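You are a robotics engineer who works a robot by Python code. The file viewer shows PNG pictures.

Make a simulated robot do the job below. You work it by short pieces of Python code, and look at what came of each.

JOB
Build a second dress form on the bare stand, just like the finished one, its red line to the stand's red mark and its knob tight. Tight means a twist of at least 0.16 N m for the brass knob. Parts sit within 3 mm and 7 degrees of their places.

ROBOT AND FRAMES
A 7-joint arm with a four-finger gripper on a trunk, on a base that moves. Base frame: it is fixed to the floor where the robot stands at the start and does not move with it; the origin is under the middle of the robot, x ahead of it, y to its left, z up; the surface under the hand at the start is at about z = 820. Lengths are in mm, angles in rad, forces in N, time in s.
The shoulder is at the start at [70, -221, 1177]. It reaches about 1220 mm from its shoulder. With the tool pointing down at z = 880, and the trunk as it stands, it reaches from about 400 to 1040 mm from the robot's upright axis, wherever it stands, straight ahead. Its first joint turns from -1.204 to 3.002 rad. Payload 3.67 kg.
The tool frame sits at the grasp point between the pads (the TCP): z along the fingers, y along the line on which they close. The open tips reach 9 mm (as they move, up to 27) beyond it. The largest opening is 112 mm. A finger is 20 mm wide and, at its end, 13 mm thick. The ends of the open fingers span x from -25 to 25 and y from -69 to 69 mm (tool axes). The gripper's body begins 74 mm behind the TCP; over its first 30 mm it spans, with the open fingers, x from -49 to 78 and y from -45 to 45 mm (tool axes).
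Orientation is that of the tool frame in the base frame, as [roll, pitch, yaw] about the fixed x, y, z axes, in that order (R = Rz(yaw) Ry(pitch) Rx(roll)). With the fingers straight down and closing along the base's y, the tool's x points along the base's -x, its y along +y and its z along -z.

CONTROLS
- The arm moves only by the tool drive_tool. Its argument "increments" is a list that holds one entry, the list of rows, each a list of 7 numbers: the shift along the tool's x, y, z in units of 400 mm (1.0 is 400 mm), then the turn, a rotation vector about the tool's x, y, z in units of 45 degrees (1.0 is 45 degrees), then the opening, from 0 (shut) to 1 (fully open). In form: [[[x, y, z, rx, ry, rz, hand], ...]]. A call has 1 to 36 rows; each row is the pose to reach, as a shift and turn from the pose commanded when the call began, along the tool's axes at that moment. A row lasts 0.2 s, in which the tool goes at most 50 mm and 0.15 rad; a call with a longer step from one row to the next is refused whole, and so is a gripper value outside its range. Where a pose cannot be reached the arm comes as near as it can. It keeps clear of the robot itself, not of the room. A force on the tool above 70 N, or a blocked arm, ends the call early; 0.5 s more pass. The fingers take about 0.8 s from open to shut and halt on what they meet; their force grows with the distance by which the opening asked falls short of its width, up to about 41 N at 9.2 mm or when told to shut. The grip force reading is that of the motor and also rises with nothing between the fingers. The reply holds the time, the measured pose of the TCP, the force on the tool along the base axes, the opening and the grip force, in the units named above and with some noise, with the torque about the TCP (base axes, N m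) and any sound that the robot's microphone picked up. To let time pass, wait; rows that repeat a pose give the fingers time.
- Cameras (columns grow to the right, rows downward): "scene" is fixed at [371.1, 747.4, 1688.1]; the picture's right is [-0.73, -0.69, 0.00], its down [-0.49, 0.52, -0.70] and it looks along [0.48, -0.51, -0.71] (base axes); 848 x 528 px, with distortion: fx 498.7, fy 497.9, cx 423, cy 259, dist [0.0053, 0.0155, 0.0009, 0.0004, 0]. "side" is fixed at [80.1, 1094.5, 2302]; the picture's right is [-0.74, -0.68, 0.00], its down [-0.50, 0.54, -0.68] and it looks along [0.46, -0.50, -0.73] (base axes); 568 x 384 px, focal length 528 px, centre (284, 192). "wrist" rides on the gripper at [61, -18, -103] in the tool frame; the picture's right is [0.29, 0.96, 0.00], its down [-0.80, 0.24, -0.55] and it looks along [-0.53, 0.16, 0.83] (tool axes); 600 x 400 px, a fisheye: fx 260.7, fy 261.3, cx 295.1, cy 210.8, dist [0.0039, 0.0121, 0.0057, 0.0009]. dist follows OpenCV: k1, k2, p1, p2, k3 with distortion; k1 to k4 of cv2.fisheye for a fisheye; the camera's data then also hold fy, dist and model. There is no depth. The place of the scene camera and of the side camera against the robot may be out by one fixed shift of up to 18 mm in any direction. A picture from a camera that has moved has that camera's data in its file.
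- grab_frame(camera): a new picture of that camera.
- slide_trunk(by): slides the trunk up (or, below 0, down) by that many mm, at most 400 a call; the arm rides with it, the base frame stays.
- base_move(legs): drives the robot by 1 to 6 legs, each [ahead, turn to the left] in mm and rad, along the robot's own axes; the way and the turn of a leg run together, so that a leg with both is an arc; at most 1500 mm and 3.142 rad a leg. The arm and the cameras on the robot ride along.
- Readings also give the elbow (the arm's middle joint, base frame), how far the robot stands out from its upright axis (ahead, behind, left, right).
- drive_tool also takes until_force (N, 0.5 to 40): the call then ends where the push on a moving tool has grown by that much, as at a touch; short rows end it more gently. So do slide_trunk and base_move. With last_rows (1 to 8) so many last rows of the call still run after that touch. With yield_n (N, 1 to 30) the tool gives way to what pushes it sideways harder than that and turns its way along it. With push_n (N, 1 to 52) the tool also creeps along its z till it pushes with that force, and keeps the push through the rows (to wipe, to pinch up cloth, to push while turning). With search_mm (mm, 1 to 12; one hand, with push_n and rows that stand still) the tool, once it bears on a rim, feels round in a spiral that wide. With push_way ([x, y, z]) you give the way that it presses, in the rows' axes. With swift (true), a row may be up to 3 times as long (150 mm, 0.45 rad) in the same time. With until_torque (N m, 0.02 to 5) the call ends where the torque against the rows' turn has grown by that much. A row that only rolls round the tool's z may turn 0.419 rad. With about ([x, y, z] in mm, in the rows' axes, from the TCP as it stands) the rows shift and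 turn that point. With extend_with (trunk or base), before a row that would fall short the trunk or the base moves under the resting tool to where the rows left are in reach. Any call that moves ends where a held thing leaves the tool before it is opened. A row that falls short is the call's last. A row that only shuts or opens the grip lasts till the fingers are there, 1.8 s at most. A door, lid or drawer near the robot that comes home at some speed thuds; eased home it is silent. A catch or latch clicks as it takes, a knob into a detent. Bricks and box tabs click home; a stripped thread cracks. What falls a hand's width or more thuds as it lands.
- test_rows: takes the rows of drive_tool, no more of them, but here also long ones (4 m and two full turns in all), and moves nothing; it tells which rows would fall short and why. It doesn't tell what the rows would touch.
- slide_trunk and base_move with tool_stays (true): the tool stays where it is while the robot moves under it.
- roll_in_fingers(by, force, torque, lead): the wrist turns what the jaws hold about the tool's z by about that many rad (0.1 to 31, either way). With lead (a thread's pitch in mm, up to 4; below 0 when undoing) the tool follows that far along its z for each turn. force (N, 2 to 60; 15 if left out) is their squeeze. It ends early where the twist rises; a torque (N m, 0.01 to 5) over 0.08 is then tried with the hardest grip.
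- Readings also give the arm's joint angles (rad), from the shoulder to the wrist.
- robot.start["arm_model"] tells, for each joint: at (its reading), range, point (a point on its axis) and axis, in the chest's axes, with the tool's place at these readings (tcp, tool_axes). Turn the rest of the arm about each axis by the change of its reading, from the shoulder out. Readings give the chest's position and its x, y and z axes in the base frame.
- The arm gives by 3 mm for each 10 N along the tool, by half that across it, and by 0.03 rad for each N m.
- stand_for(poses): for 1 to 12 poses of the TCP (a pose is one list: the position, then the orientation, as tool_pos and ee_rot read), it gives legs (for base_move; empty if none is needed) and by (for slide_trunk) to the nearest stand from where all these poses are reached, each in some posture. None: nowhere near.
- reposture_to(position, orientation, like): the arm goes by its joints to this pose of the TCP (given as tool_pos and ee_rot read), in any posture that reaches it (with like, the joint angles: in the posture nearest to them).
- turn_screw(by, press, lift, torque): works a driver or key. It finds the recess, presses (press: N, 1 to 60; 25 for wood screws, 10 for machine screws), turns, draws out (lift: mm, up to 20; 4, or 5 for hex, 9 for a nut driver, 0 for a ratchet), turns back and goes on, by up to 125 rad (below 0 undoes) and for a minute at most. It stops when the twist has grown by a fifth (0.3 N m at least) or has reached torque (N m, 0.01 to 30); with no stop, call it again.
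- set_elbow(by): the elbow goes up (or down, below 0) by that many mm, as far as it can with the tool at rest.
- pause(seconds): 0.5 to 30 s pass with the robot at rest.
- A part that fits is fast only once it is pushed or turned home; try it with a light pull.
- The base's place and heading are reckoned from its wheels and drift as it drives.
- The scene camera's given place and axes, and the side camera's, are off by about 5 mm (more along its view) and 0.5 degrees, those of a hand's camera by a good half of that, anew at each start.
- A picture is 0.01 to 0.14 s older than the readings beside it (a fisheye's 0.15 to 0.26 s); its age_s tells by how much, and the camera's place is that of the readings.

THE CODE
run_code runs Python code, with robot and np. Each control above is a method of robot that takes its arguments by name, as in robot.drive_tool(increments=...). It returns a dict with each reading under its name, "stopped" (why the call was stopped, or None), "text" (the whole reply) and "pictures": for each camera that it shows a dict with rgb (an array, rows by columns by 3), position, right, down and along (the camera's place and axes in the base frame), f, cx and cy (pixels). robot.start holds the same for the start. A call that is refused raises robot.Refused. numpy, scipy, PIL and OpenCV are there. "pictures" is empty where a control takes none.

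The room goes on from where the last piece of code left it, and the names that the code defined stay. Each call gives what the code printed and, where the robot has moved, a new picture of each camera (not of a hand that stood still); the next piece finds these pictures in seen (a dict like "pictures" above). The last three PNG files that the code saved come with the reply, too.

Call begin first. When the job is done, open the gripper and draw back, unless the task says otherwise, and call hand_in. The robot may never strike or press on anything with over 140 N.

Request:
begin()

```text
The code runs in /workdir/runs/start0.
t: 0.0
tool_pos: [635.3, 39.8, 1164.7]
ee_rot: [-3.14, 0.0, -3.141]
wrist_force: [0.1, -0.4, 0.4]
moment: [0.0, 0.02, -0.02]
opening: 112.2
finger_force: 0.0
joint angles: [2.805, -0.143, 0.414, 1.862, -0.01, -0.915, 0.443]
elbow: [273.3, -130.0, 1650.1]
trunk travel left (down, up): [-625.0, 215.0]
robot x, y, heading: [3.5, 4.3, 0.0]
stands out: [702.0, 280.0, 300.0, 300.0]
chest position: [-0.2, 0.2, 1177.1]
chest axes: [[1.0, 0.0, -0.0001], [0.0, 1.0, 0.0001], [0.0001, -0.0001, 1.0]]
at 0 s; pictures: scene, wrist, side
```

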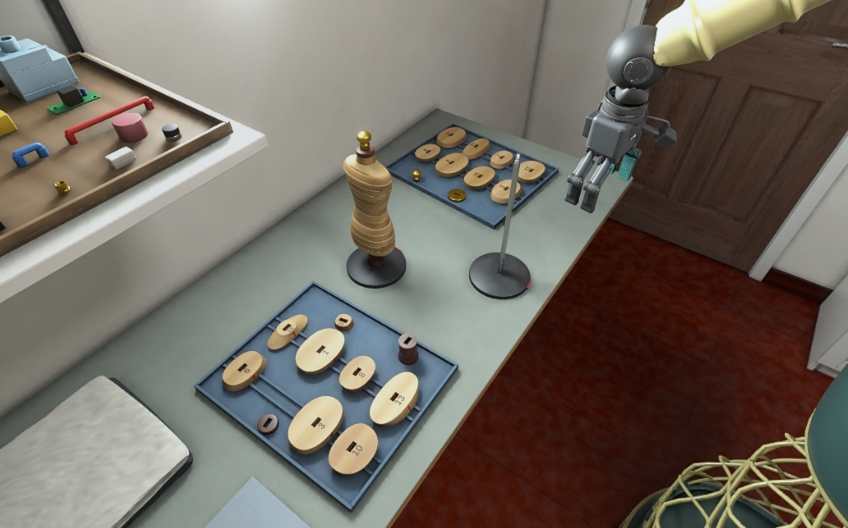

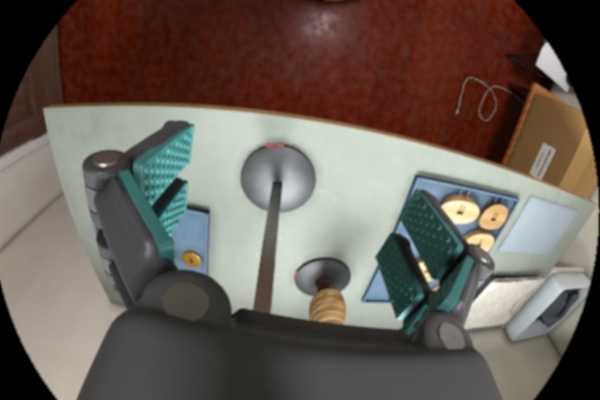

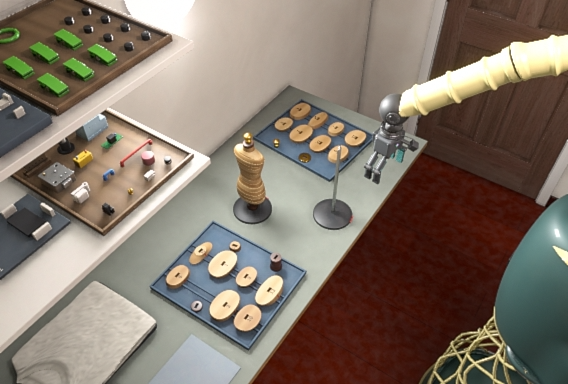

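```python
import numpy as np, cv2
from PIL import Image
s=robot.start
for k,v in s.items():
    if k not in('pictures',): print(k, v)
for c,p in s['pictures'].items():
    print(c,{k:(v if k!='rgb' else v.shape) for k,v in p.items()})
def crop(img,x0,y0,x1,y1,sc,name):
    im=Image.fromarray(img[y0:y1,x0:x1]).resize((int((x1-x0)*sc),int((y1-y0)*sc)),Image.LANCZOS)
    im.save(name)
im=s['pictures']['scene']['rgb']
crop(im,180,270,470,520,4,'a.png')
crop(im,380,110,570,240,6,'b.png')
crop(im,320,110,560,310,5,'c.png')
```

```text
stopped None
text t: 0.0
tool_pos: [635.3, 39.8, 1164.7]
ee_rot: [-3.14, 0.0, -3.141]
wrist_force: [0.1, -0.4, 0.4]
moment: [0.0, 0.02, -0.02]
opening: 112.2
finger_force: 0.0
joint angles: [2.805, -0.143, 0.414, 1.862, -0.01, -0.915, 0.443]
elbow: [273.3, -130.0, 1650.1]
trunk travel left (down, up): [-625.0, 215.0]
robot x, y, heading: [3.5, 4.3, 0.0]
stands out: [702.0, 280.0, 300.0, 300.0]
chest position: [-0.2, 0.2, 1177.1]
chest axes: [[1.0, 0.0, -0.0001], [0.0, 1.0, 0.0001], [0.0001, -0.0001, 1.0]]
t 0.0
tool_pos [635.3, 39.8, 1164.7]
ee_rot [-3.14, 0.0, -3.141]
wrist_force [0.1, -0.4, 0.4]
moment [0.0, 0.02, -0.02]
opening 112.2
finger_force 0.0
joint angles [2.805, -0.143, 0.414, 1.862, -0.01, -0.915, 0.443]
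elbow [273.3, -130.0, 1650.1]
trunk travel left (down, up) [-625.0, 215.0]
robot x, y, heading [3.5, 4.3, 0.0]
stands out [702.0, 280.0, 300.0, 300.0]
chest position [-0.2, 0.2, 1177.1]
chest axes [[1.0, 0.0, -0.0001], [0.0, 1.0, 0.0001], [0.0001, -0.0001, 1.0]]
arm_model {'at': [2.80509, -0.14399, 0.41434, 1.86157, -0.01134, -0.91525, 0.44419], 'range': [[-1.15192, 2.96706], [-0.40143, 2.56563], [-2.56563, 2.56563], [0.03491, 2.51327], [-2.86234, 2.86234], [-2.00713, 2.00713], [-3.00197, 3.00197]], 'point': [[69.8, -136.0, 0.1], [69.8, -221.3, 0.1], [120.8, -198.9, 145.9], [270.6, -132.1, 472.9], [400.8, -70.6, 408.2], [634.5, 40.5, 209.3], [634.5, 40.5, 154.3]], 'axis': [[0.0, -1.0, 0.0001], [0.944, 0.0, -0.33], [0.3266, 0.1436, 0.9342], [-0.4234, 0.9059, 0.0088], [0.7159, 0.3405, -0.6095], [0.4296, -0.903, 0.0002], [0.0001, -0.0002, -1.0]], 'slides': [False, False, False, False, False, False, False], 'tcp': [634.5, 40.5, -12.2], 'tool_axes': [[-1.0, 0.0001, -0.0001], [0.0001, 1.0, -0.0002], [0.0001, -0.0002, -1.0]]}
scene {'position': array([ 371.1,  747.4, 1688.1]), 'right': array([-0.7259, -0.6878,  0.    ]), 'down': array([-0.4887,  0.5157, -0.7037]), 'along': array([ 0.484 , -0.5108, -0.7105]), 'f': 498.7, 'cx': 423.0, 'cy': 259.0, 'fy': 497.9, 'dist': array([0.0053, 0.0155, 0.0009, 0.0004, 0.    ]), 'model': 'radial', 'age_s': 0.036, 'rgb': (528, 848, 3)}
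wrist {'position': array([ 573.7,   21.7, 1266.5]), 'right': array([-0.2859,  0.9582,  0.001 ]), 'down': array([0.7973, 0.2373, 0.5549]), 'along': array([ 0.5315,  0.1595, -0.8319]), 'f': 260.7, 'cx': 295.1, 'cy': 210.8, 'fy': 261.3, 'dist': array([0.0039, 0.0121, 0.0057, 0.0009]), 'model': 'fisheye', 'age_s': 0.178, 'rgb': (400, 600, 3)}
side {'position': array([  80.1, 1094.5, 2302. ]), 'right': array([-0.7364, -0.6765,  0.    ]), 'down': array([-0.4965,  0.5405, -0.6792]), 'along': array([ 0.4595, -0.5002, -0.734 ]), 'f': 527.5, 'cx': 284.0, 'cy': 192.0, 'age_s': 0.024, 'rgb': (384, 568, 3)}
at 0 s; pictures: a.png, b.png, c.png
```

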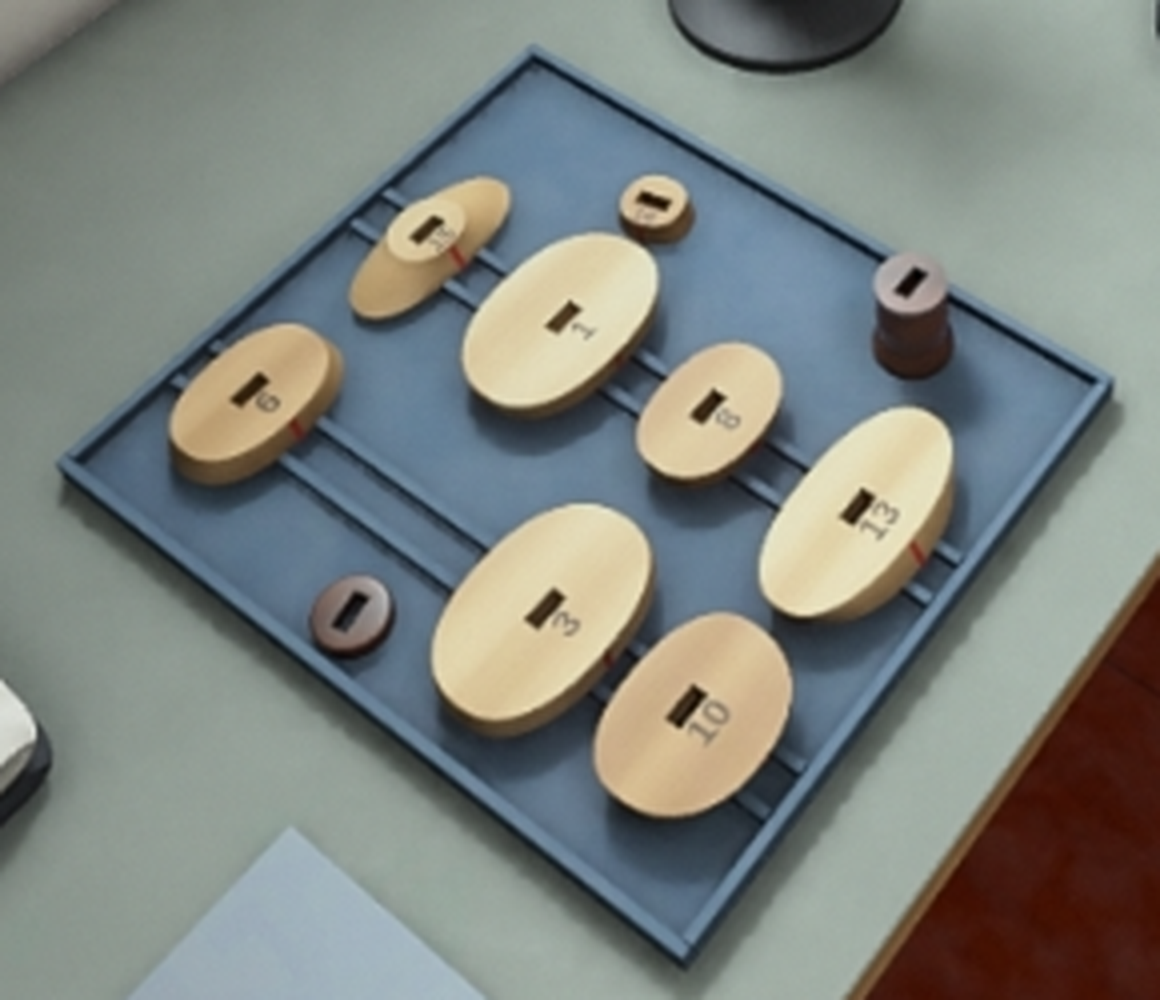

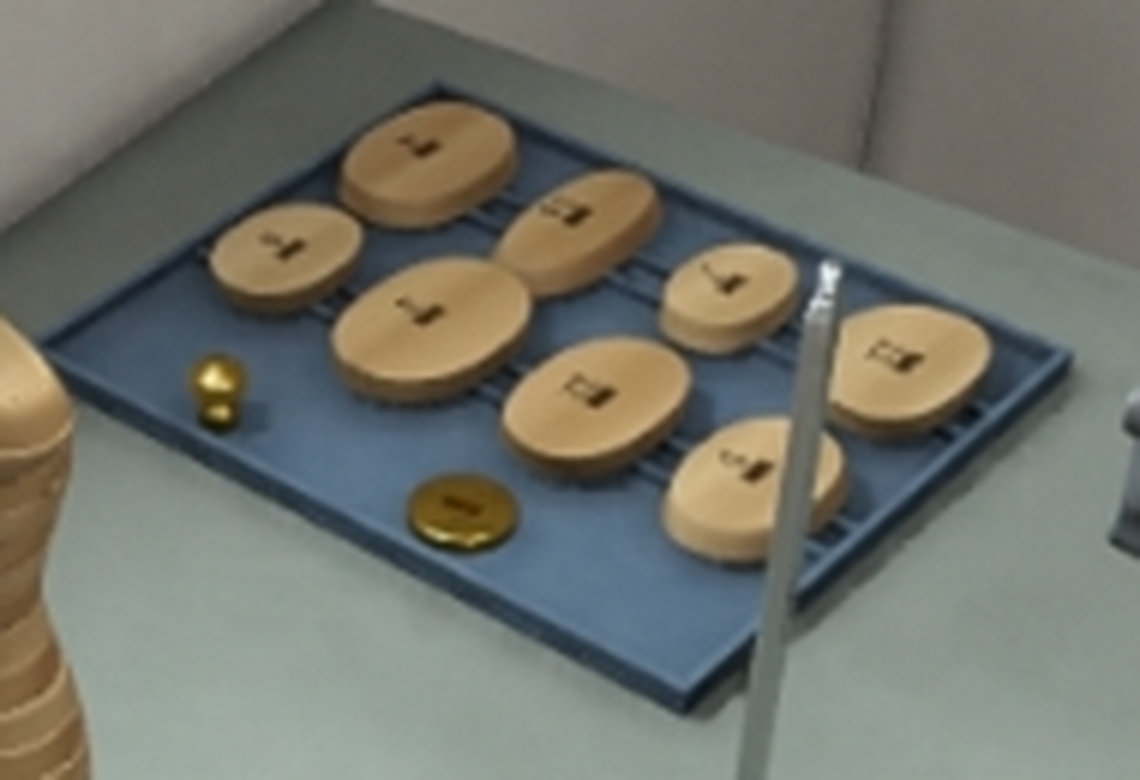

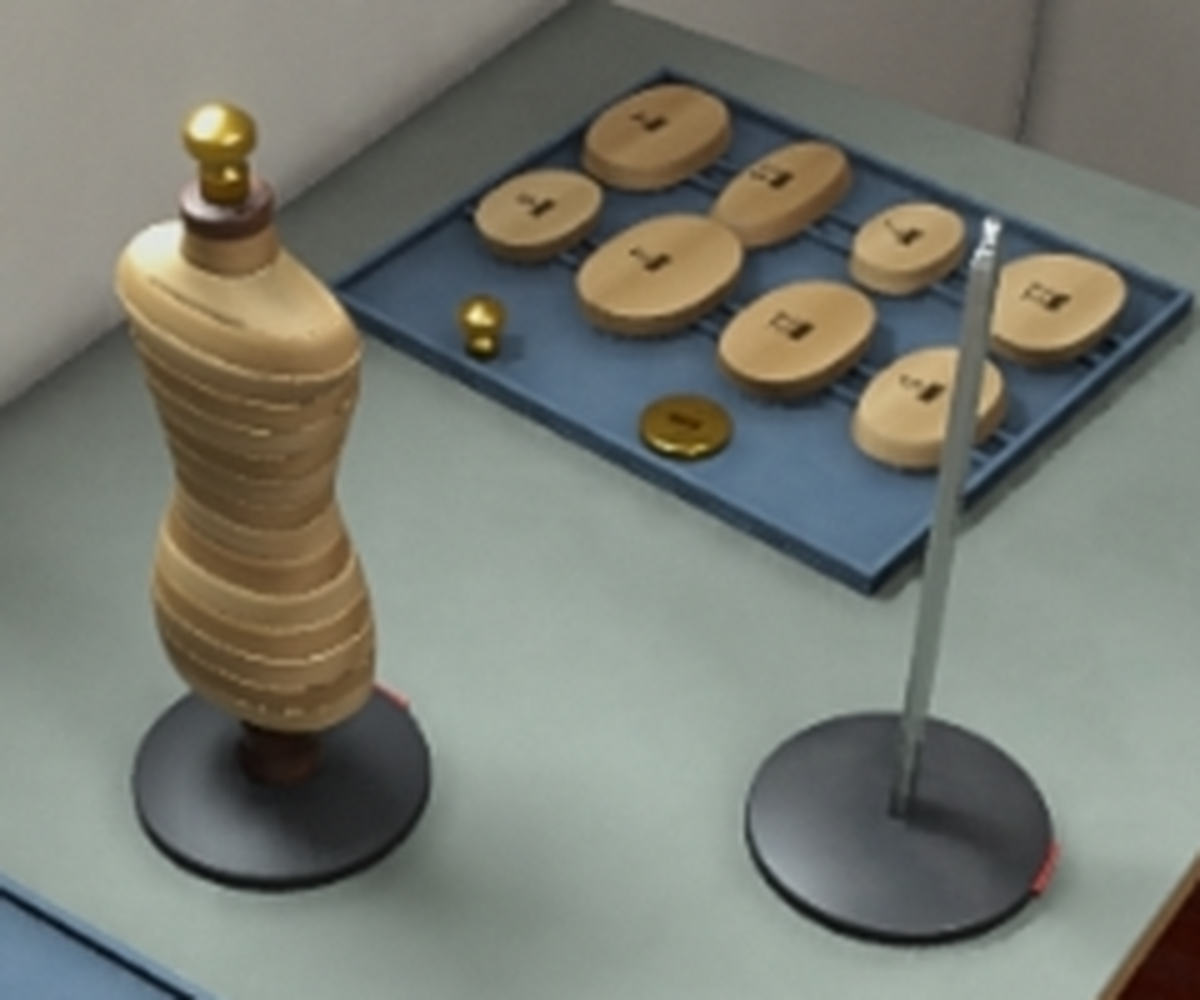

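```python
import time
from scipy.spatial.transform import Rotation as Rot
np.set_printoptions(precision=2,suppress=True,linewidth=160)
def Kof(p): return np.array([[p['f'],0,p['cx']],[0,p.get('fy',p['f']),p['cy']],[0,0,1.]])
def Rc(p): return np.array([p['right'],p['down'],p['along']]).T
def rays(p,uv):
    uv=np.array(uv,float).reshape(-1,1,2)
    K=Kof(p)
    if p.get('model')=='fisheye':
        x=(uv[:,0,0]-K[0,2])/K[0,0]; y=(uv[:,0,1]-K[1,2])/K[1,1]
        td=np.hypot(x,y); th=td.copy(); k=p['dist']
        for i in range(20):
            f=th*(1+k[0]*th**2+k[1]*th**4+k[2]*th**6+k[3]*th**8)-td
            df=1+3*k[0]*th**2+5*k[1]*th**4+7*k[2]*th**6+9*k[3]*th**8
            th=th-f/df
        s=np.sin(th)/np.maximum(td,1e-9)
        d=np.stack([x*s,y*s,np.cos(th)],1)
    else:
        n=cv2.undistortPoints(uv,K,np.array(p.get('dist',np.zeros(5)),float)).reshape(-1,2)
        d=np.c_[n,np.ones(len(n))]; d/=np.linalg.norm(d,axis=1)[:,None]
    return d@Rc(p).T
def proj(p,P):
    P=np.array(P,float).reshape(-1,3)
    c=(P-p['position'])@Rc(p); K=Kof(p)
    if p.get('model')=='fisheye':
        r=np.hypot(c[:,0],c[:,1]); th=np.arctan2(r,c[:,2]); k=p['dist']
        td=th*(1+k[0]*th**2+k[1]*th**4+k[2]*th**6+k[3]*th**8)
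        s=td/np.maximum(r,1e-9)
        return np.c_[c[:,0]*s*K[0,0]+K[0,2],c[:,1]*s*K[1,1]+K[1,2]]
    uv,_=cv2.projectPoints(c,np.zeros(3),np.zeros(3),K,np.array(p.get('dist',np.zeros(5)),float))
    return uv.reshape(-1,2)
def onz(p,uv,z):
    d=rays(p,uv); t=(z-p['position'][2])/d[:,2]
    return p['position']+d*t[:,None]
def tri(obs):
    A=np.zeros((3,3));b=np.zeros(3)
    for p,uv in obs:
        d=rays(p,uv)[0]; M=np.eye(3)-np.outer(d,d); A+=M; b+=M@p['position']
    X=np.linalg.solve(A,b)
    return X,[float(np.linalg.norm(proj(p,X)[0]-uv)) for p,uv in obs]
S0=s['pictures']
sc=S0['scene']
for n,uv,z in [('bare base',(500,273),828),('fin base',(376,265),828),('s6',(242,367),845),('s15',(287,328),845),('s1',(321,349),845),('s8',(357,372),845),('s13',(394,397),845),('s3',(316,422),845),('s10',(351,447),845),('cap',(267,423),830),('neck',(343,320),840),('spacer',(407,340),860),
  ('knob',(416,178),825),('disc',(457,194),828),('a',(450,134),845),('b',(476,146),845),('c',(501,157),845),('d',(531,170),845),('e',(428,151),845),('f',(451,162),845),('g',(480,175),845),('h',(506,188),845),
  ('trayL',(195,386),825),('trayL',(313,282),825),('trayL',(458,365),825),('trayL',(351,509),825),('trayR',(387,168),825),('trayR',(453,124),825),('trayR',(558,169),825),('trayR',(494,226),825),('edge',(400,510),820),('edge',(600,228),820),('wall',(0,420),820),('wall',(436,110),820)]:
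    print(n,onz(sc,uv,z)[0])
print(tri([(sc,(518,154)),(S0['side'],(339,146))]))
print(tri([(sc,(364,131)),(S0['side'],(247,132))]))
print(tri([(sc,(267,138)),(S0['side'],(210,157))]))
print(tri([(sc,(500,272)),(S0['side'],(333,213)),(S0['wrist'],(278,183))]))
```

```text
bare base [793.03  37.81 828.  ]
fin base [1024.91  221.31  828.  ]
s6 [997.81 600.93 845.  ]
s15 [1012.08  484.47  845.  ]
s1 [918.84 468.5  845.  ]
s8 [825.79 453.88 845.  ]
s13 [735.15 441.88 845.  ]
s3 [801.32 572.64 845.  ]
s10 [720.69 559.58 845.  ]
cap [872.39 632.01 830.  ]
neck [946.59 388.27 840.  ]
spacer [800.58 340.95 860.  ]
knob [1201.96  -99.87  825.  ]
disc [1063.96 -121.62  828.  ]
a [1267.34 -322.71  845.  ]
b [1163.75 -325.58  845.  ]
c [1071.74 -330.43  845.  ]
d [ 968.39 -336.72  845.  ]
e [1251.92 -204.16  845.  ]
f [1162.9  -208.23  845.  ]
g [1059.98 -216.32  845.  ]
h [ 969.31 -218.2   845.  ]
trayL [1041.58  683.3   825.  ]
trayL [1093.15  357.87  825.  ]
trayL [701.39 296.53 825.  ]
trayL [650.62 622.45 825.  ]
trayR [1299.36  -76.5   825.  ]
trayR [1322.6  -401.94  825.  ]
trayR [ 927.42 -421.6   825.  ]
trayR [908.15 -88.45 825.  ]
edge [593.02 567.82 820.  ]
edge [ 705.94 -277.07  820.  ]
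wall [1240.61  959.94  820.  ]
wall [1432.84 -438.82  820.  ]
(array([ 791.  ,   54.86, 1168.39]), [2.6972618783153615, 1.567936699104365])
(array([1067.23,  192.44, 1158.45]), [3.127042965827737, 1.8812422249733174])
(array([ 922.87,  468.91, 1328.37]), [1.3584589596360717, 0.6585324481463487])
(array([788.97,  55.18, 847.87]), [2.230898704658311, 1.118044309395262, 1.570088633991711])
at 0 s; pictures: none, as the robot has not moved
```

```python
import pickle, os
last=dict(s)
def upd(r):
    global last
    if 'tool_pos' in r: last=r
    return r
def cur():
    return np.array(last['tool_pos'],float), Rot.from_euler('xyz',last['ee_rot']).as_matrix()
HAND=[1.0]
def mkrows(ways,p0=None,R0=None,step=40,astep=0.12,hand=None):
    if p0 is None: p0,R0=cur()
    rows=[]; pp,Rp=p0,R0; hp=HAND[0]
    for w in ways:
        p,R=np.array(w[0],float),w[1]; h=w[2] if len(w)>2 else (hp if hand is None else hand)
        rv=Rot.from_matrix(Rp.T@R).as_rotvec()
        n=max(1,int(np.ceil(max(np.linalg.norm(p-pp)/step,np.linalg.norm(rv)/astep))))
        for i in range(1,n+1):
            pi=pp+(p-pp)*i/n; Ri=Rp@Rot.from_rotvec(rv*i/n).as_matrix()
            rows.append(list(R0.T@(pi-p0)/400)+list(Rot.from_matrix(R0.T@Ri).as_rotvec()/(np.pi/4))+[h])
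        pp,Rp,hp=p,R,h
    return [[float(x) for x in r] for r in rows]
def st(r=None,tag=''):
    r=r or last
    print(tag,'t',r['t'],'pos',r['tool_pos'],'rot',r['ee_rot'],'F',r['wrist_force'],'M',r['moment'],'op',r['opening'],'ff',r['finger_force'],'stop',r['stopped'], [ (k,r[k]) for k in r if 'sound' in k or 'heard' in k])
def Rz(a): return Rot.from_euler('z',a,degrees=True).as_matrix()
def Ry(a): return Rot.from_euler('y',a,degrees=True).as_matrix()
def Rx(a): return Rot.from_euler('x',a,degrees=True).as_matrix()
RD=np.diag([-1.,1,-1])
def ori(yaw,tilt=0,flip=False):
    # tool leans so that z points towards heading yaw by tilt; flip=False: camera on the rear/lower side; True: camera on the front/upper side
    return Rz(yaw)@Ry(-tilt)@RD@(Rz(180) if flip else np.eye(3))
def eul(R): return [float(x) for x in Rot.from_matrix(R).as_euler('xyz')]
P=[]
for i in range(8):
    r=upd(robot.pause(seconds=0.5)); P.append(r['tool_pos']+r['ee_rot']+r['wrist_force']+r['moment'])
np.set_printoptions(precision=3,suppress=True,linewidth=170)
print(np.array(P)); print(r['text'])
g=robot.grab_frame(camera='wrist'); print(g.keys(), g['text'])
crop(sc['rgb'],540,10,720,230,5,'a.png')
print(proj(sc,[S0['wrist']['position'],s['tool_pos']]))
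```

```text
[[ 635.3     39.8   1164.8     -3.14     0.      -3.141   -0.4     -0.7     -0.3      0.       0.02    -0.01 ]
 [ 635.3     39.8   1164.7     -3.14     0.      -3.141   -0.5      0.1     -0.1     -0.01     0.02     0.04 ]
 [ 635.3     39.8   1164.7     -3.14     0.      -3.141    0.2      0.4     -0.4      0.      -0.02    -0.01 ]
 [ 635.3     39.8   1164.7     -3.14     0.      -3.141    0.3      0.1     -0.4     -0.02    -0.02     0.   ]
 [ 635.3     39.8   1164.7     -3.14     0.      -3.141   -0.3      0.1     -0.5      0.      -0.01    -0.01 ]
 [ 635.3     39.8   1164.7     -3.14     0.      -3.141    0.2      0.7      0.2      0.05     0.      -0.02 ]
 [ 635.3     39.8   1164.7     -3.14     0.      -3.141   -0.1      0.4      0.      -0.03     0.      -0.02 ]
 [ 635.3     39.8   1164.7     -3.14     0.      -3.141    0.5      0.3      0.3      0.04     0.01    -0.01 ]]
t: 4.1
tool_pos: [635.3, 39.8, 1164.7]
ee_rot: [-3.14, 0.0, -3.141]
wrist_force: [0.5, 0.3, 0.3]
mean force: [-0.07, -0.12, 0.42]
moment: [0.04, 0.01, -0.01]
opening: 112.2
finger_force: 0.0
joint angles: [2.805, -0.143, 0.414, 1.862, -0.01, -0.915, 0.445]
elbow: [273.3, -130.0, 1650.1]
trunk travel left (down, up): [-625.0, 215.0]
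robot x, y, heading: [3.5, 4.3, 0.0]
stands out: [702.0, 280.0, 300.0, 300.0]
chest position: [-0.2, 0.2, 1177.1]
chest axes: [[1.0, 0.0, -0.0001], [0.0, 1.0, 0.0001], [0.0001, -0.0001, 1.0]]
dict_keys(['stopped', 'text', 'taken', 'pictures']) taken
[[652.133 144.411]
 [593.98  186.308]]
at 4 s; pictures: scene, wrist, side, a.png
```

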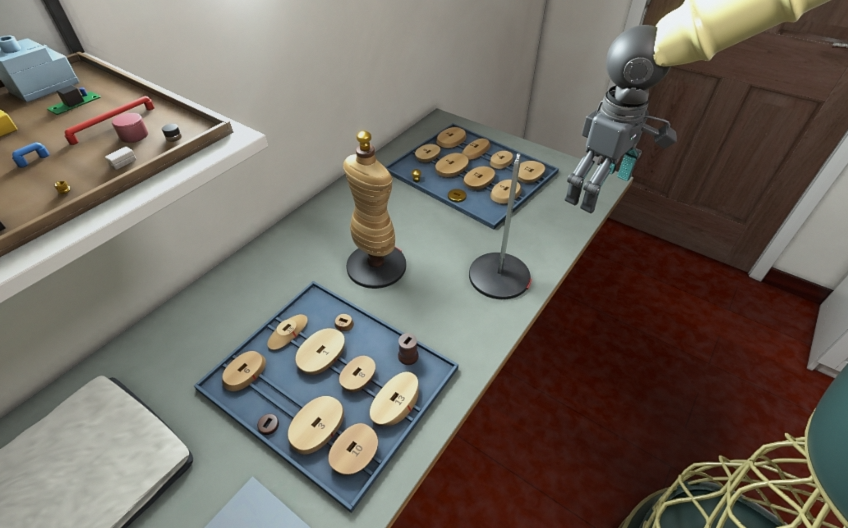

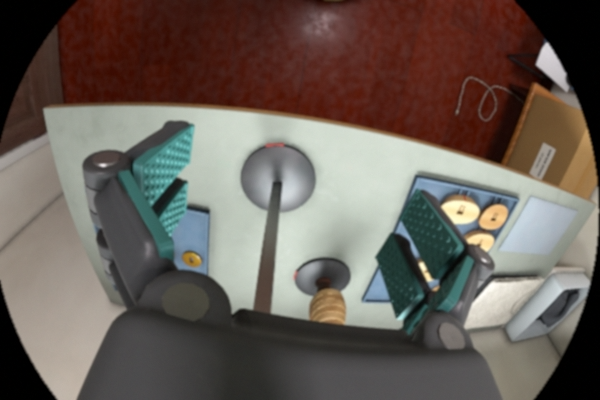

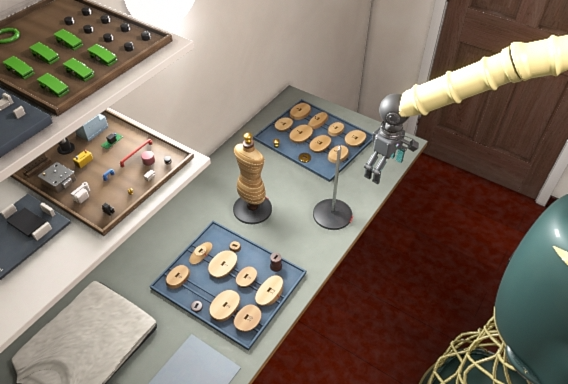

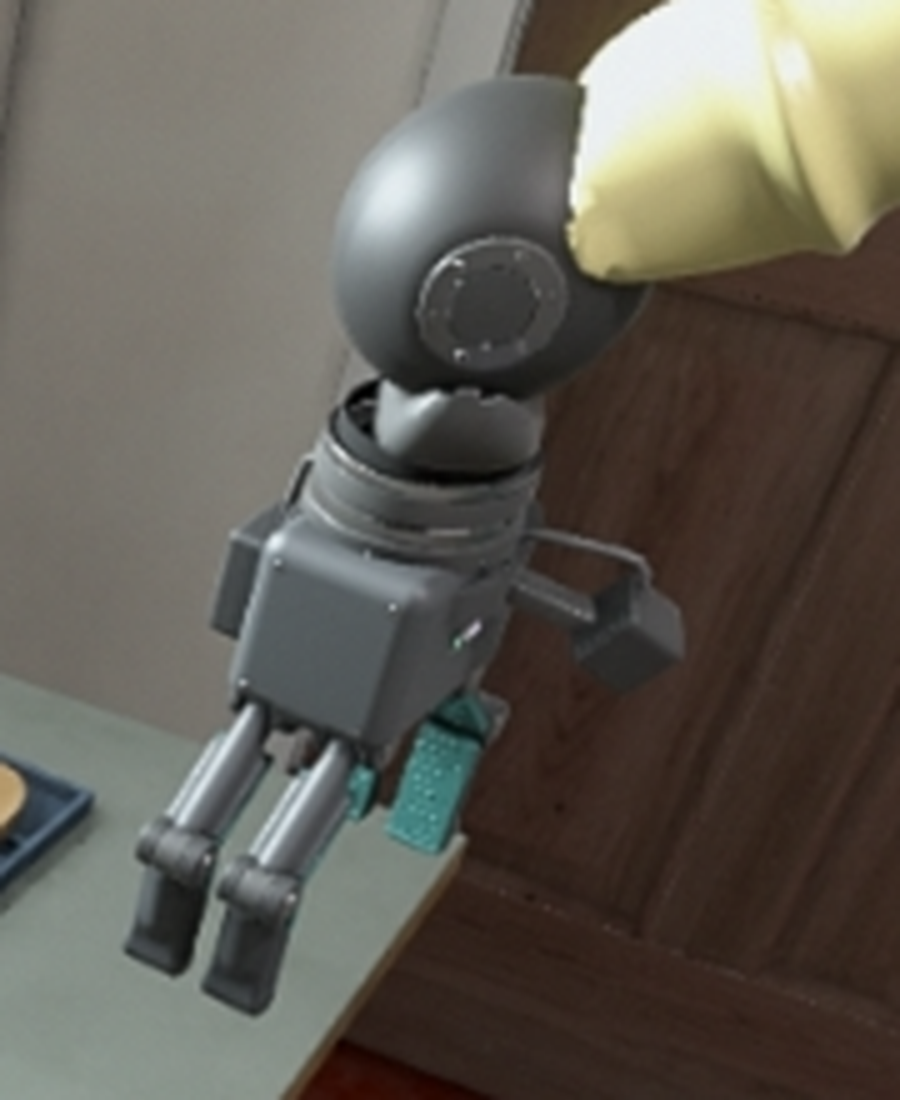

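```python
AM=s['arm_model']
def fk(q,chest=None,axes=None,full=False):
    if chest is None: chest=np.array(last['chest position']); axes=np.array(last['chest axes'])
    T=np.eye(4); pts=[]; axs=[]
    for i in range(7):
        a=np.array(AM['axis'][i]); a=a/np.linalg.norm(a); p=np.array(AM['point'][i])
        pts.append(T[:3,:3]@p+T[:3,3]); axs.append(T[:3,:3]@a)
        R=Rot.from_rotvec(a*(q[i]-AM['at'][i])).as_matrix()
        Ti=np.eye(4); Ti[:3,:3]=R; Ti[:3,3]=p-R@p
        T=T@Ti
    tcp=T[:3,:3]@np.array(AM['tcp'])+T[:3,3]; Rt=T[:3,:3]@np.array(AM['tool_axes']).T
    A=np.array(axes).T
    if full: return A@tcp+chest,A@Rt,np.array(pts)@A.T+chest,np.array(axs)@A.T
    return A@tcp+chest,A@Rt
LOG=[]
def drive(rows,**kw):
    r=upd(robot.drive_tool(increments=[rows],**kw)); HAND[0]=rows[-1][6]; return r
def go(*ways,step=40,astep=0.12,hand=None,quiet=False,**kw):
    ways=list(ways)
    while True:
        p0,R0=cur()
        rows=mkrows(ways,step=step,astep=astep,hand=hand)
        if len(rows)<=36:
            r=drive(rows,**kw); break
        # run the first way alone (or part of it)
        rows1=mkrows(ways[:1],step=step,astep=astep,hand=hand)
        r=drive(rows1[:36],**kw)
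        if r['stopped']: break
        if len(rows1)<=36: ways=ways[1:]
    if not quiet or r['stopped']: st(r)
    return r
def test(*ways,**kw):
    rows=mkrows(list(ways),step=100,astep=0.3)
    r=robot.test_rows(increments=[rows]); return r['text']
def shot(cam='wrist'):
    return robot.grab_frame(camera=cam)['pictures'][cam]
for uv in [(267,138),(0,285),(130,210),(80,50)]: print(onz(sc,uv,1328))
for uv in [(193,41),(0,185),(100,112)]: print('upper',onz(S0['side'],uv,1600),onz(S0['side'],uv,1700))
r=go(([635,40,1320],ori(0)))
print(r['text'],r['pictures'].keys())
print(fk(last['joint angles'],full=True))
```

```text
[[ 924.969  466.35  1328.   ]]
[[ 886.51   792.172 1328.   ]]
[[ 908.713  658.32  1328.   ]]
[[1392.222  526.017 1328.   ]]
upper [[1028.109  394.267 1600.   ]] [[ 893.065  494.015 1700.   ]]
upper [[ 915.309  955.886 1600.   ]] [[ 796.334  975.632 1700.   ]]
upper [[ 960.853  709.344 1600.   ]] [[ 835.39   764.209 1700.   ]]
 t 5.3 pos [632.3, 41.1, 1321.4] rot [-3.14, 0.001, -3.141] F [-0.4, -0.4, 0.3] M [0.05, -0.01, -0.01] op 112.2 ff 0.0 stop None []
t: 5.3
tool_pos: [632.3, 41.1, 1321.4]
ee_rot: [-3.14, 0.001, -3.141]
wrist_force: [-0.4, -0.4, 0.3]
moment: [0.05, -0.01, -0.01]
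opening: 112.2
finger_force: 0.0
joint angles: [2.929, -0.096, 0.428, 1.688, -0.003, -1.218, 0.438]
elbow: [214.0, -156.8, 1673.8]
joints allow a turn about the tool's z of: [2.618, -4.363]
trunk travel left (down, up): [-625.0, 215.0]
robot x, y, heading: [3.5, 4.3, 0.0]
stands out: [693.0, 280.0, 300.0, 300.0]
chest position: [0.0, 0.3, 1177.1]
chest axes: [[1.0, 0.0, -0.0004], [0.0, 1.0, 0.0001], [0.0004, -0.0001, 1.0]] dict_keys([])
(array([ 631.361,   40.876, 1322.758]), array([[-1.   , -0.001,  0.002],
       [-0.001,  1.   ,  0.001],
       [-0.002,  0.001, -1.   ]]), array([[  69.8  , -135.7  , 1177.158],
       [  69.801, -221.   , 1177.15 ],
       [ 102.64 , -206.05 , 1329.   ],
       [ 211.394, -156.086, 1674.699],
       [ 353.347,  -89.534, 1656.242],
       [ 630.875,   40.688, 1544.257],
       [ 630.996,   40.734, 1489.257]]), array([[ 0.   , -1.   ,  0.   ],
       [ 0.977,  0.   , -0.211],
       [ 0.21 ,  0.096,  0.973],
       [-0.424,  0.906,  0.002],
       [ 0.85 ,  0.399, -0.343],
       [ 0.425, -0.905,  0.   ],
       [ 0.002,  0.001, -1.   ]]))
at 5 s; pictures: scene, wrist, side
```

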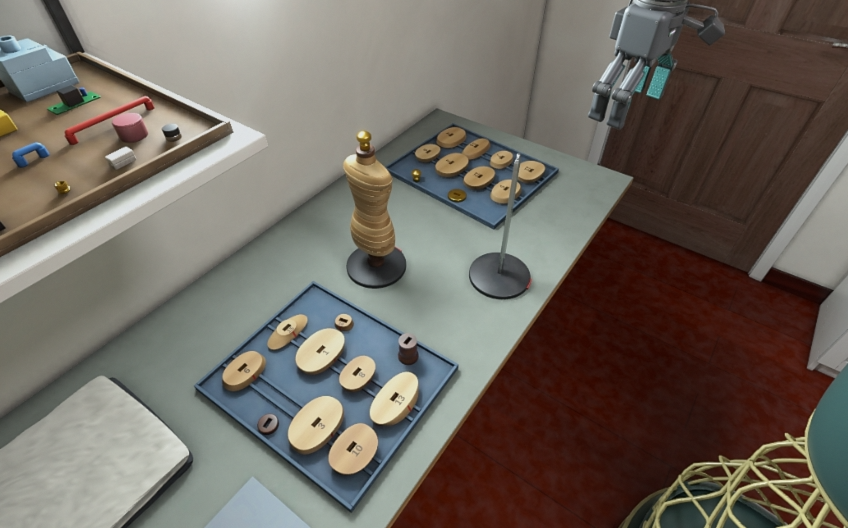

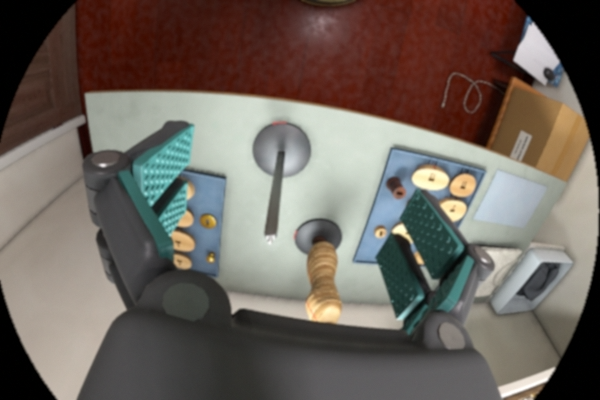

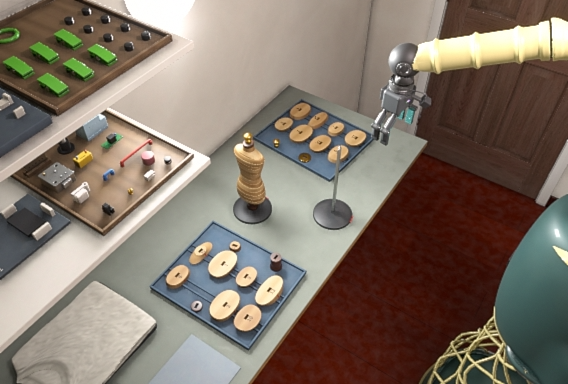

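```python
V=[S0['wrist'],seen['wrist']]
st(upd(robot.pause(seconds=1)))
r=upd(robot.base_move(legs=[[0,0.47],[193,0],[0,0.13]])); print(r['text'])
st(upd(robot.pause(seconds=1)))
print(fk(last['joint angles'],full=True)[2])
```

```text
t 6.3 pos [632.5, 41.1, 1321.0] rot [-3.14, 0.0, -3.141] F [0.5, -0.4, 0.3] M [0.0, 0.01, -0.03] op 112.2 ff 0.0 stop None []
t: 10.3
tool_pos: [676.1, 480.3, 1321.6]
ee_rot: [3.14, 0.0, -2.54]
wrist_force: [0.4, -0.5, 0.4]
moment: [-0.02, 0.03, -0.01]
opening: 112.2
finger_force: 0.1
joint angles: [2.925, -0.098, 0.428, 1.684, -0.002, -1.22, 0.438]
elbow: [439.3, 79.2, 1673.0]
trunk travel left (down, up): [-625.0, 215.0]
robot x, y, heading: [178.7, 87.4, 0.605]
stands out: [694.0, 280.0, 300.0, 300.0]
chest position: [176.5, 88.4, 1176.6]
chest axes: [[0.8252, 0.5649, -0.0004], [-0.5649, 0.8252, 0.0002], [0.0004, 0.0, 1.0]]
 t 11.3 pos [675.8, 480.3, 1321.8] rot [3.14, 0.0, -2.54] F [0.5, -0.4, -0.3] M [0.02, 0.02, -0.01] op 112.2 ff 0.0 stop None []
[[ 310.612   15.596 1176.679]
 [ 358.79   -54.793 1176.671]
 [ 377.737  -23.335 1328.369]
 [ 439.911   80.634 1673.564]
 [ 519.407  215.755 1655.08 ]
 [ 674.766  479.995 1543.04 ]
 [ 674.74   480.018 1488.04 ]]
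at 11 s; pictures: scene, wrist, side
```

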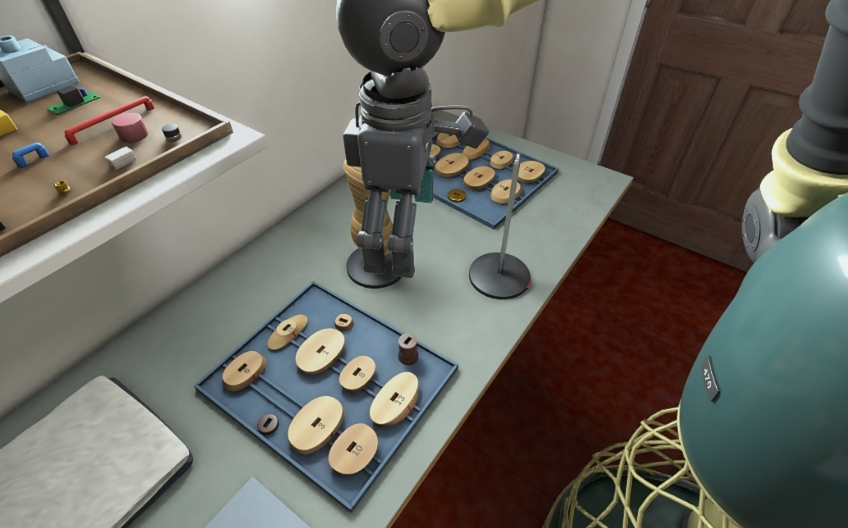

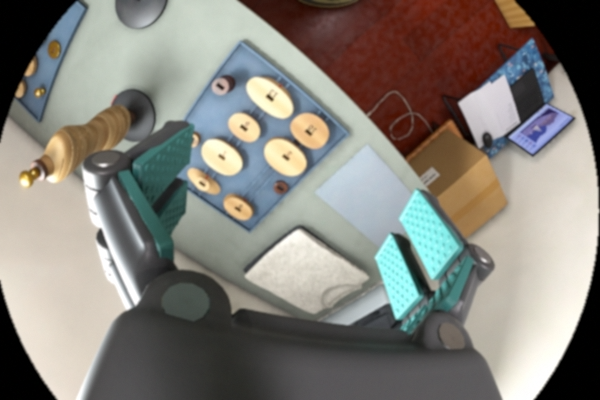

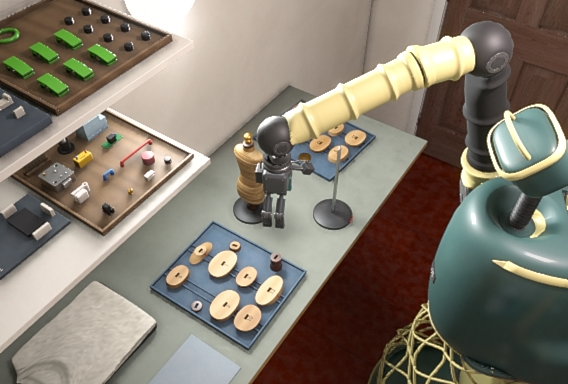

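```python
VW={}
def snap(name=None,wait=0.5):
    if wait: upd(robot.pause(seconds=wait))
    p=shot('wrist'); p=dict(p); p['tp'],p['tR']=cur(); p['op']=last['opening']; p['q']=last['joint angles']
    if name: VW[name]=p
    return p
def save(p,name,sc=2,box=None):
    im=p['rgb'] if isinstance(p,dict) else p
    if box is None: box=(0,0,im.shape[1],im.shape[0])
    crop(im,*box,sc,name)
def ortho(p,z,c,half=100,res=0.25,yaw=0):
    # top view on plane z: image up = +x (turned by yaw), image left = +y
    hx,hy=(half,half) if np.isscalar(half) else half
    nx,ny=int(2*hx/res),int(2*hy/res)
    a=hx-(np.arange(nx)+.5)*res; b=hy-(np.arange(ny)+.5)*res
    A,B=np.meshgrid(a,b,indexing='ij')
    Pw=np.stack([A.ravel(),B.ravel(),np.zeros(A.size)],1)@Rz(yaw).T+np.array([c[0],c[1],z])
    uv=proj(p,Pw).astype(np.float32)
    return cv2.remap(p['rgb'],uv[:,0].reshape(nx,ny),uv[:,1].reshape(nx,ny),cv2.INTER_CUBIC)
go(([720,500,1000],ori(8)))
snap('L1'); st(); print(last['joint angles'],last['elbow'])
go(([820,520,960],ori(8)))
snap('L2'); st(); print(last['joint angles'],last['elbow'])
go(([820,440,960],ori(60)))
snap('L3'); st(); print(last['joint angles'],last['elbow'])
save(VW['L1'],'a.png');save(VW['L2'],'b.png');save(VW['L3'],'c.png')
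```

```text
t 13.7 pos [721.3, 495.4, 999.4] rot [-3.141, 0.004, -3.007] F [-0.6, -0.1, 0.4] M [0.0, 0.0, -0.06] op 112.2 ff 0.1 stop None []
 t 14.2 pos [721.6, 495.6, 999.1] rot [-3.141, 0.004, -3.005] F [0.5, 0.1, 0.0] M [0.0, 0.01, 0.02] op 112.2 ff 0.1 stop None []
[2.553, -0.23, 0.314, 1.854, 0.01, -0.658, 0.843] [540.3, 225.3, 1577.5]
 t 15.8 pos [818.6, 521.0, 960.3] rot [-3.14, -0.002, -2.996] F [0.1, -0.3, 0.3] M [-0.03, 0.01, -0.02] op 112.2 ff 0.1 stop None []
 t 16.3 pos [820.2, 520.3, 960.6] rot [-3.14, -0.002, -2.996] F [0.5, 0.1, -0.1] M [0.02, 0.01, -0.01] op 112.2 ff 0.1 stop None []
[2.372, -0.187, 0.234, 1.635, -0.045, -0.723, 0.787] [617.0, 244.8, 1516.5]
 t 19.0 pos [816.9, 442.3, 959.6] rot [3.139, -0.002, -2.099] F [-0.9, 0.4, -0.2] M [0.03, -0.05, -0.01] op 112.2 ff 0.0 stop None []
 t 19.5 pos [817.0, 442.3, 959.7] rot [3.139, -0.002, -2.099] F [-0.4, -0.3, 1.1] M [0.01, 0.01, -0.02] op 112.2 ff 0.1 stop None []
[2.402, 0.038, 0.333, 1.81, -0.407, -0.67, 0.11] [673.8, 151.6, 1537.7]
at 20 s; pictures: scene, wrist, side, a.png, b.png, c.png
```

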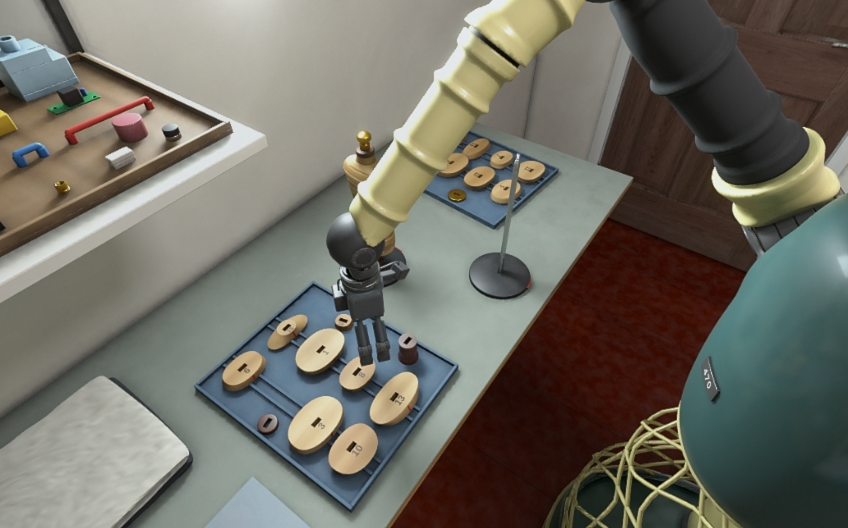

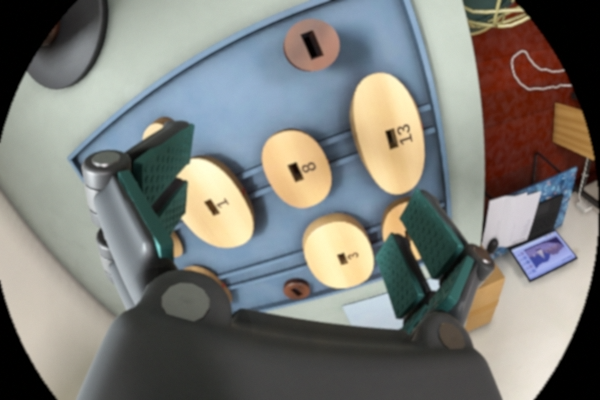

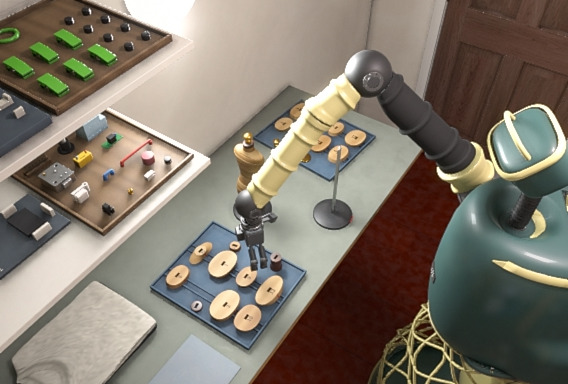

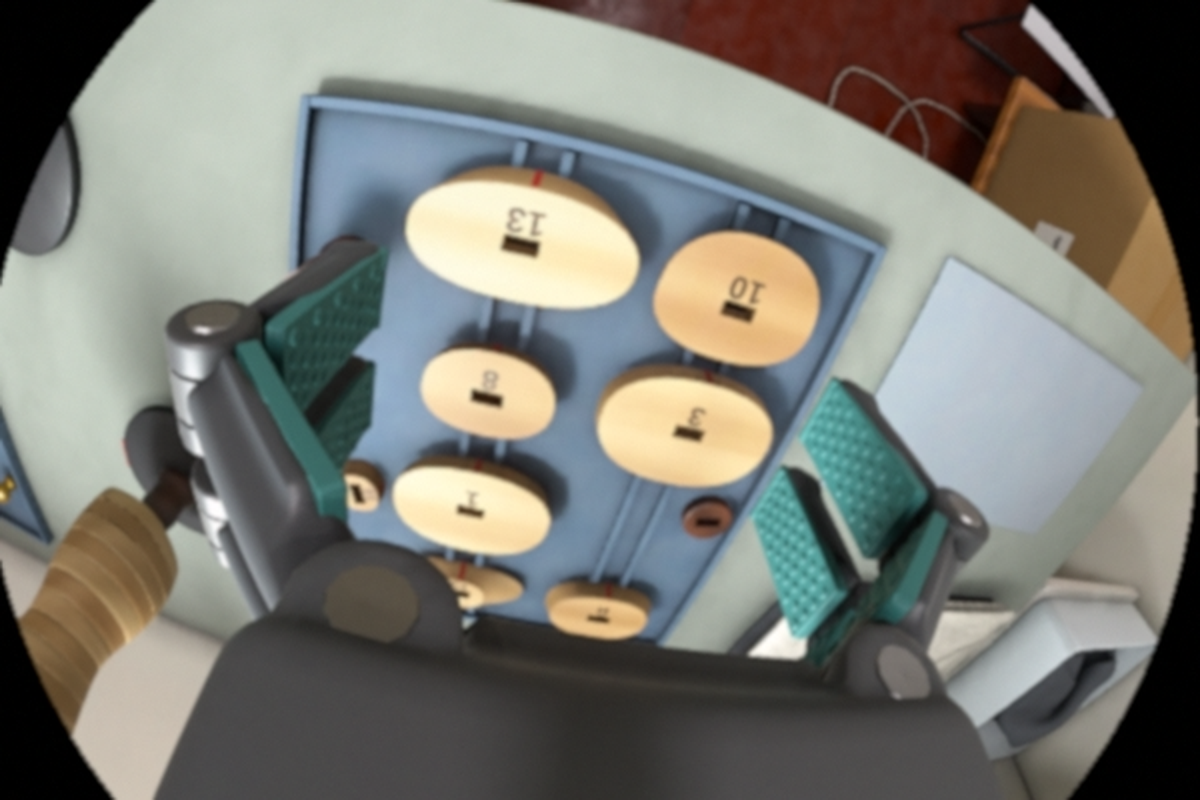

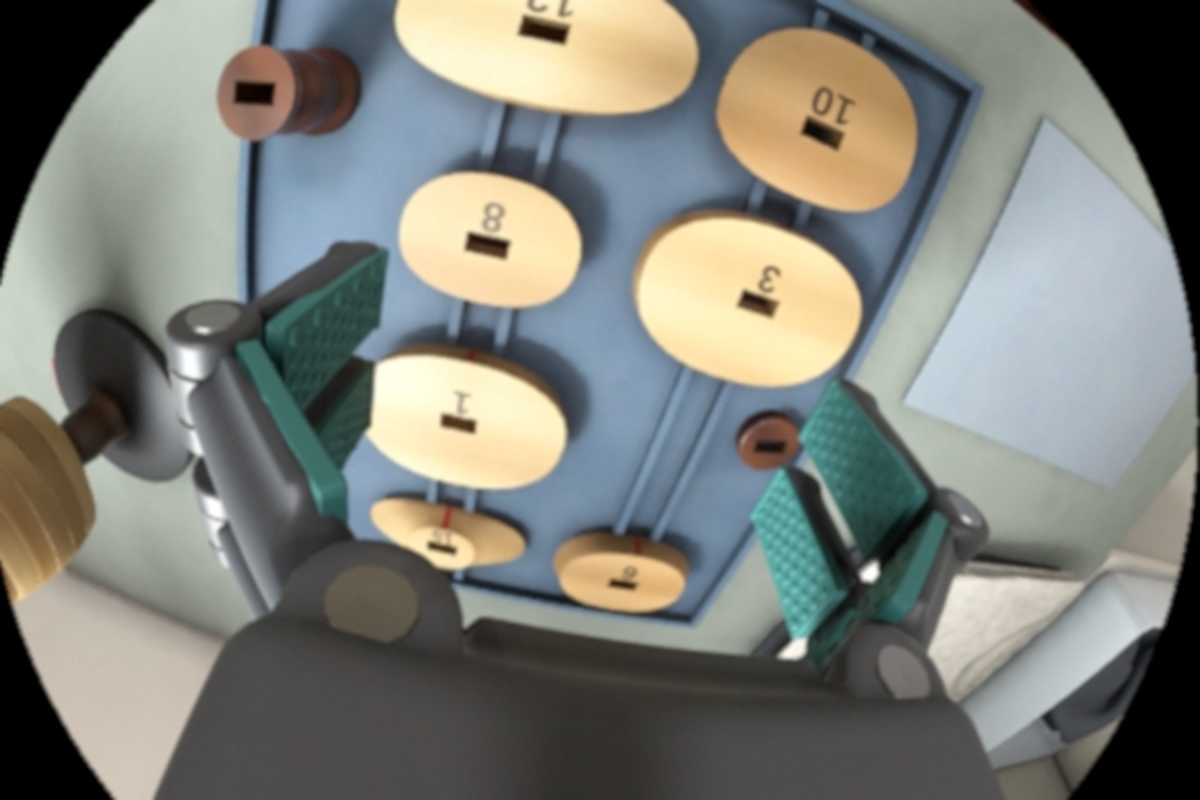

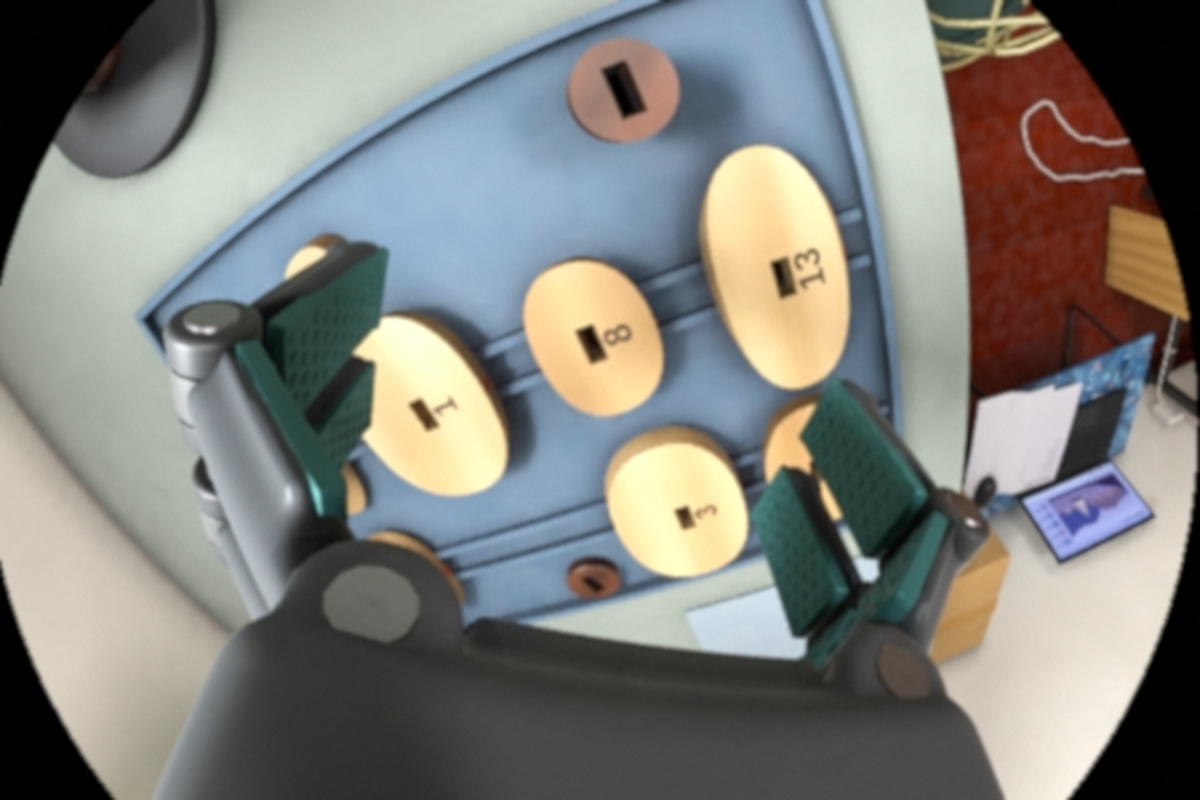

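```python
for n,o in {'13':[('L1',(520,245)),('L2',(544,30)),('L3',(783,277))],'8':[('L1',(487,398)),('L2',(487,245)),('L3',(591,344))],'1':[('L1',(470,512)),('L2',(458,424)),('L3',(424,414))],'3':[('L1',(688,432)),('L2',(757,303)),('L3',(684,517))],'cap':[('L1',(707,521)),('L2',(769,445)),('L3',(594,582))],'sp':[('L2',(254,93)),('L3',(624,90))],'10':[('L1',(738,312)),('L2',(822,132))],'corner':[('L1',(884,247)),('L2',(978,88))]}.items():
    print(n,tri([(VW[k],(np.array(uv)+.5)/2-.5) for k,uv in o]))
w=[([840,300,1010],ori(20)),([870,210,980],ori(0,55))]
print(test(*w,([900,200,880],ori(0,58))))
go(*w)
snap('F0'); print(last['joint angles'],last['elbow'])
save(VW['F0'],'a.png')
```

```text
13 (array([737.067, 463.809, 847.64 ]), [0.16320141770492608, 1.0357423911083492, 0.8798700804986922])
8 (array([827.634, 477.724, 848.165]), [0.4858123784481819, 1.5387345530309533, 1.3153822303336569])
1 (array([918.098, 494.402, 848.997]), [0.43639084965585306, 1.9685349093209086, 1.9201795132302744])
3 (array([800.929, 596.028, 846.383]), [0.07018980277963091, 1.3010166411765591, 1.0583685233946254])
cap (array([868.548, 654.853, 835.461]), [0.2301795096720544, 1.7904750456664438, 1.5142621877658233])
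sp (array([792.032, 375.219, 884.233]), [0.9737642206347779, 1.1280114952562892])
10 (array([721.499, 581.203, 847.828]), [0.2347681389136256, 0.29557640662222906])
corner (array([647.77 , 648.077, 829.932]), [0.0781377266029968, 0.08048177338720573])
every row is in reach
 t 24.5 pos [871.6, 210.4, 979.3] rot [3.139, 0.96, 3.139] F [0.3, -0.7, -1.0] M [-0.01, -0.04, -0.04] op 112.2 ff 0.1 stop None []
[2.379, 0.545, 0.408, 2.402, -2.351, -1.332, 2.519] [782.5, -76.1, 1480.6]
at 25 s; pictures: scene, wrist, side, a.png
```

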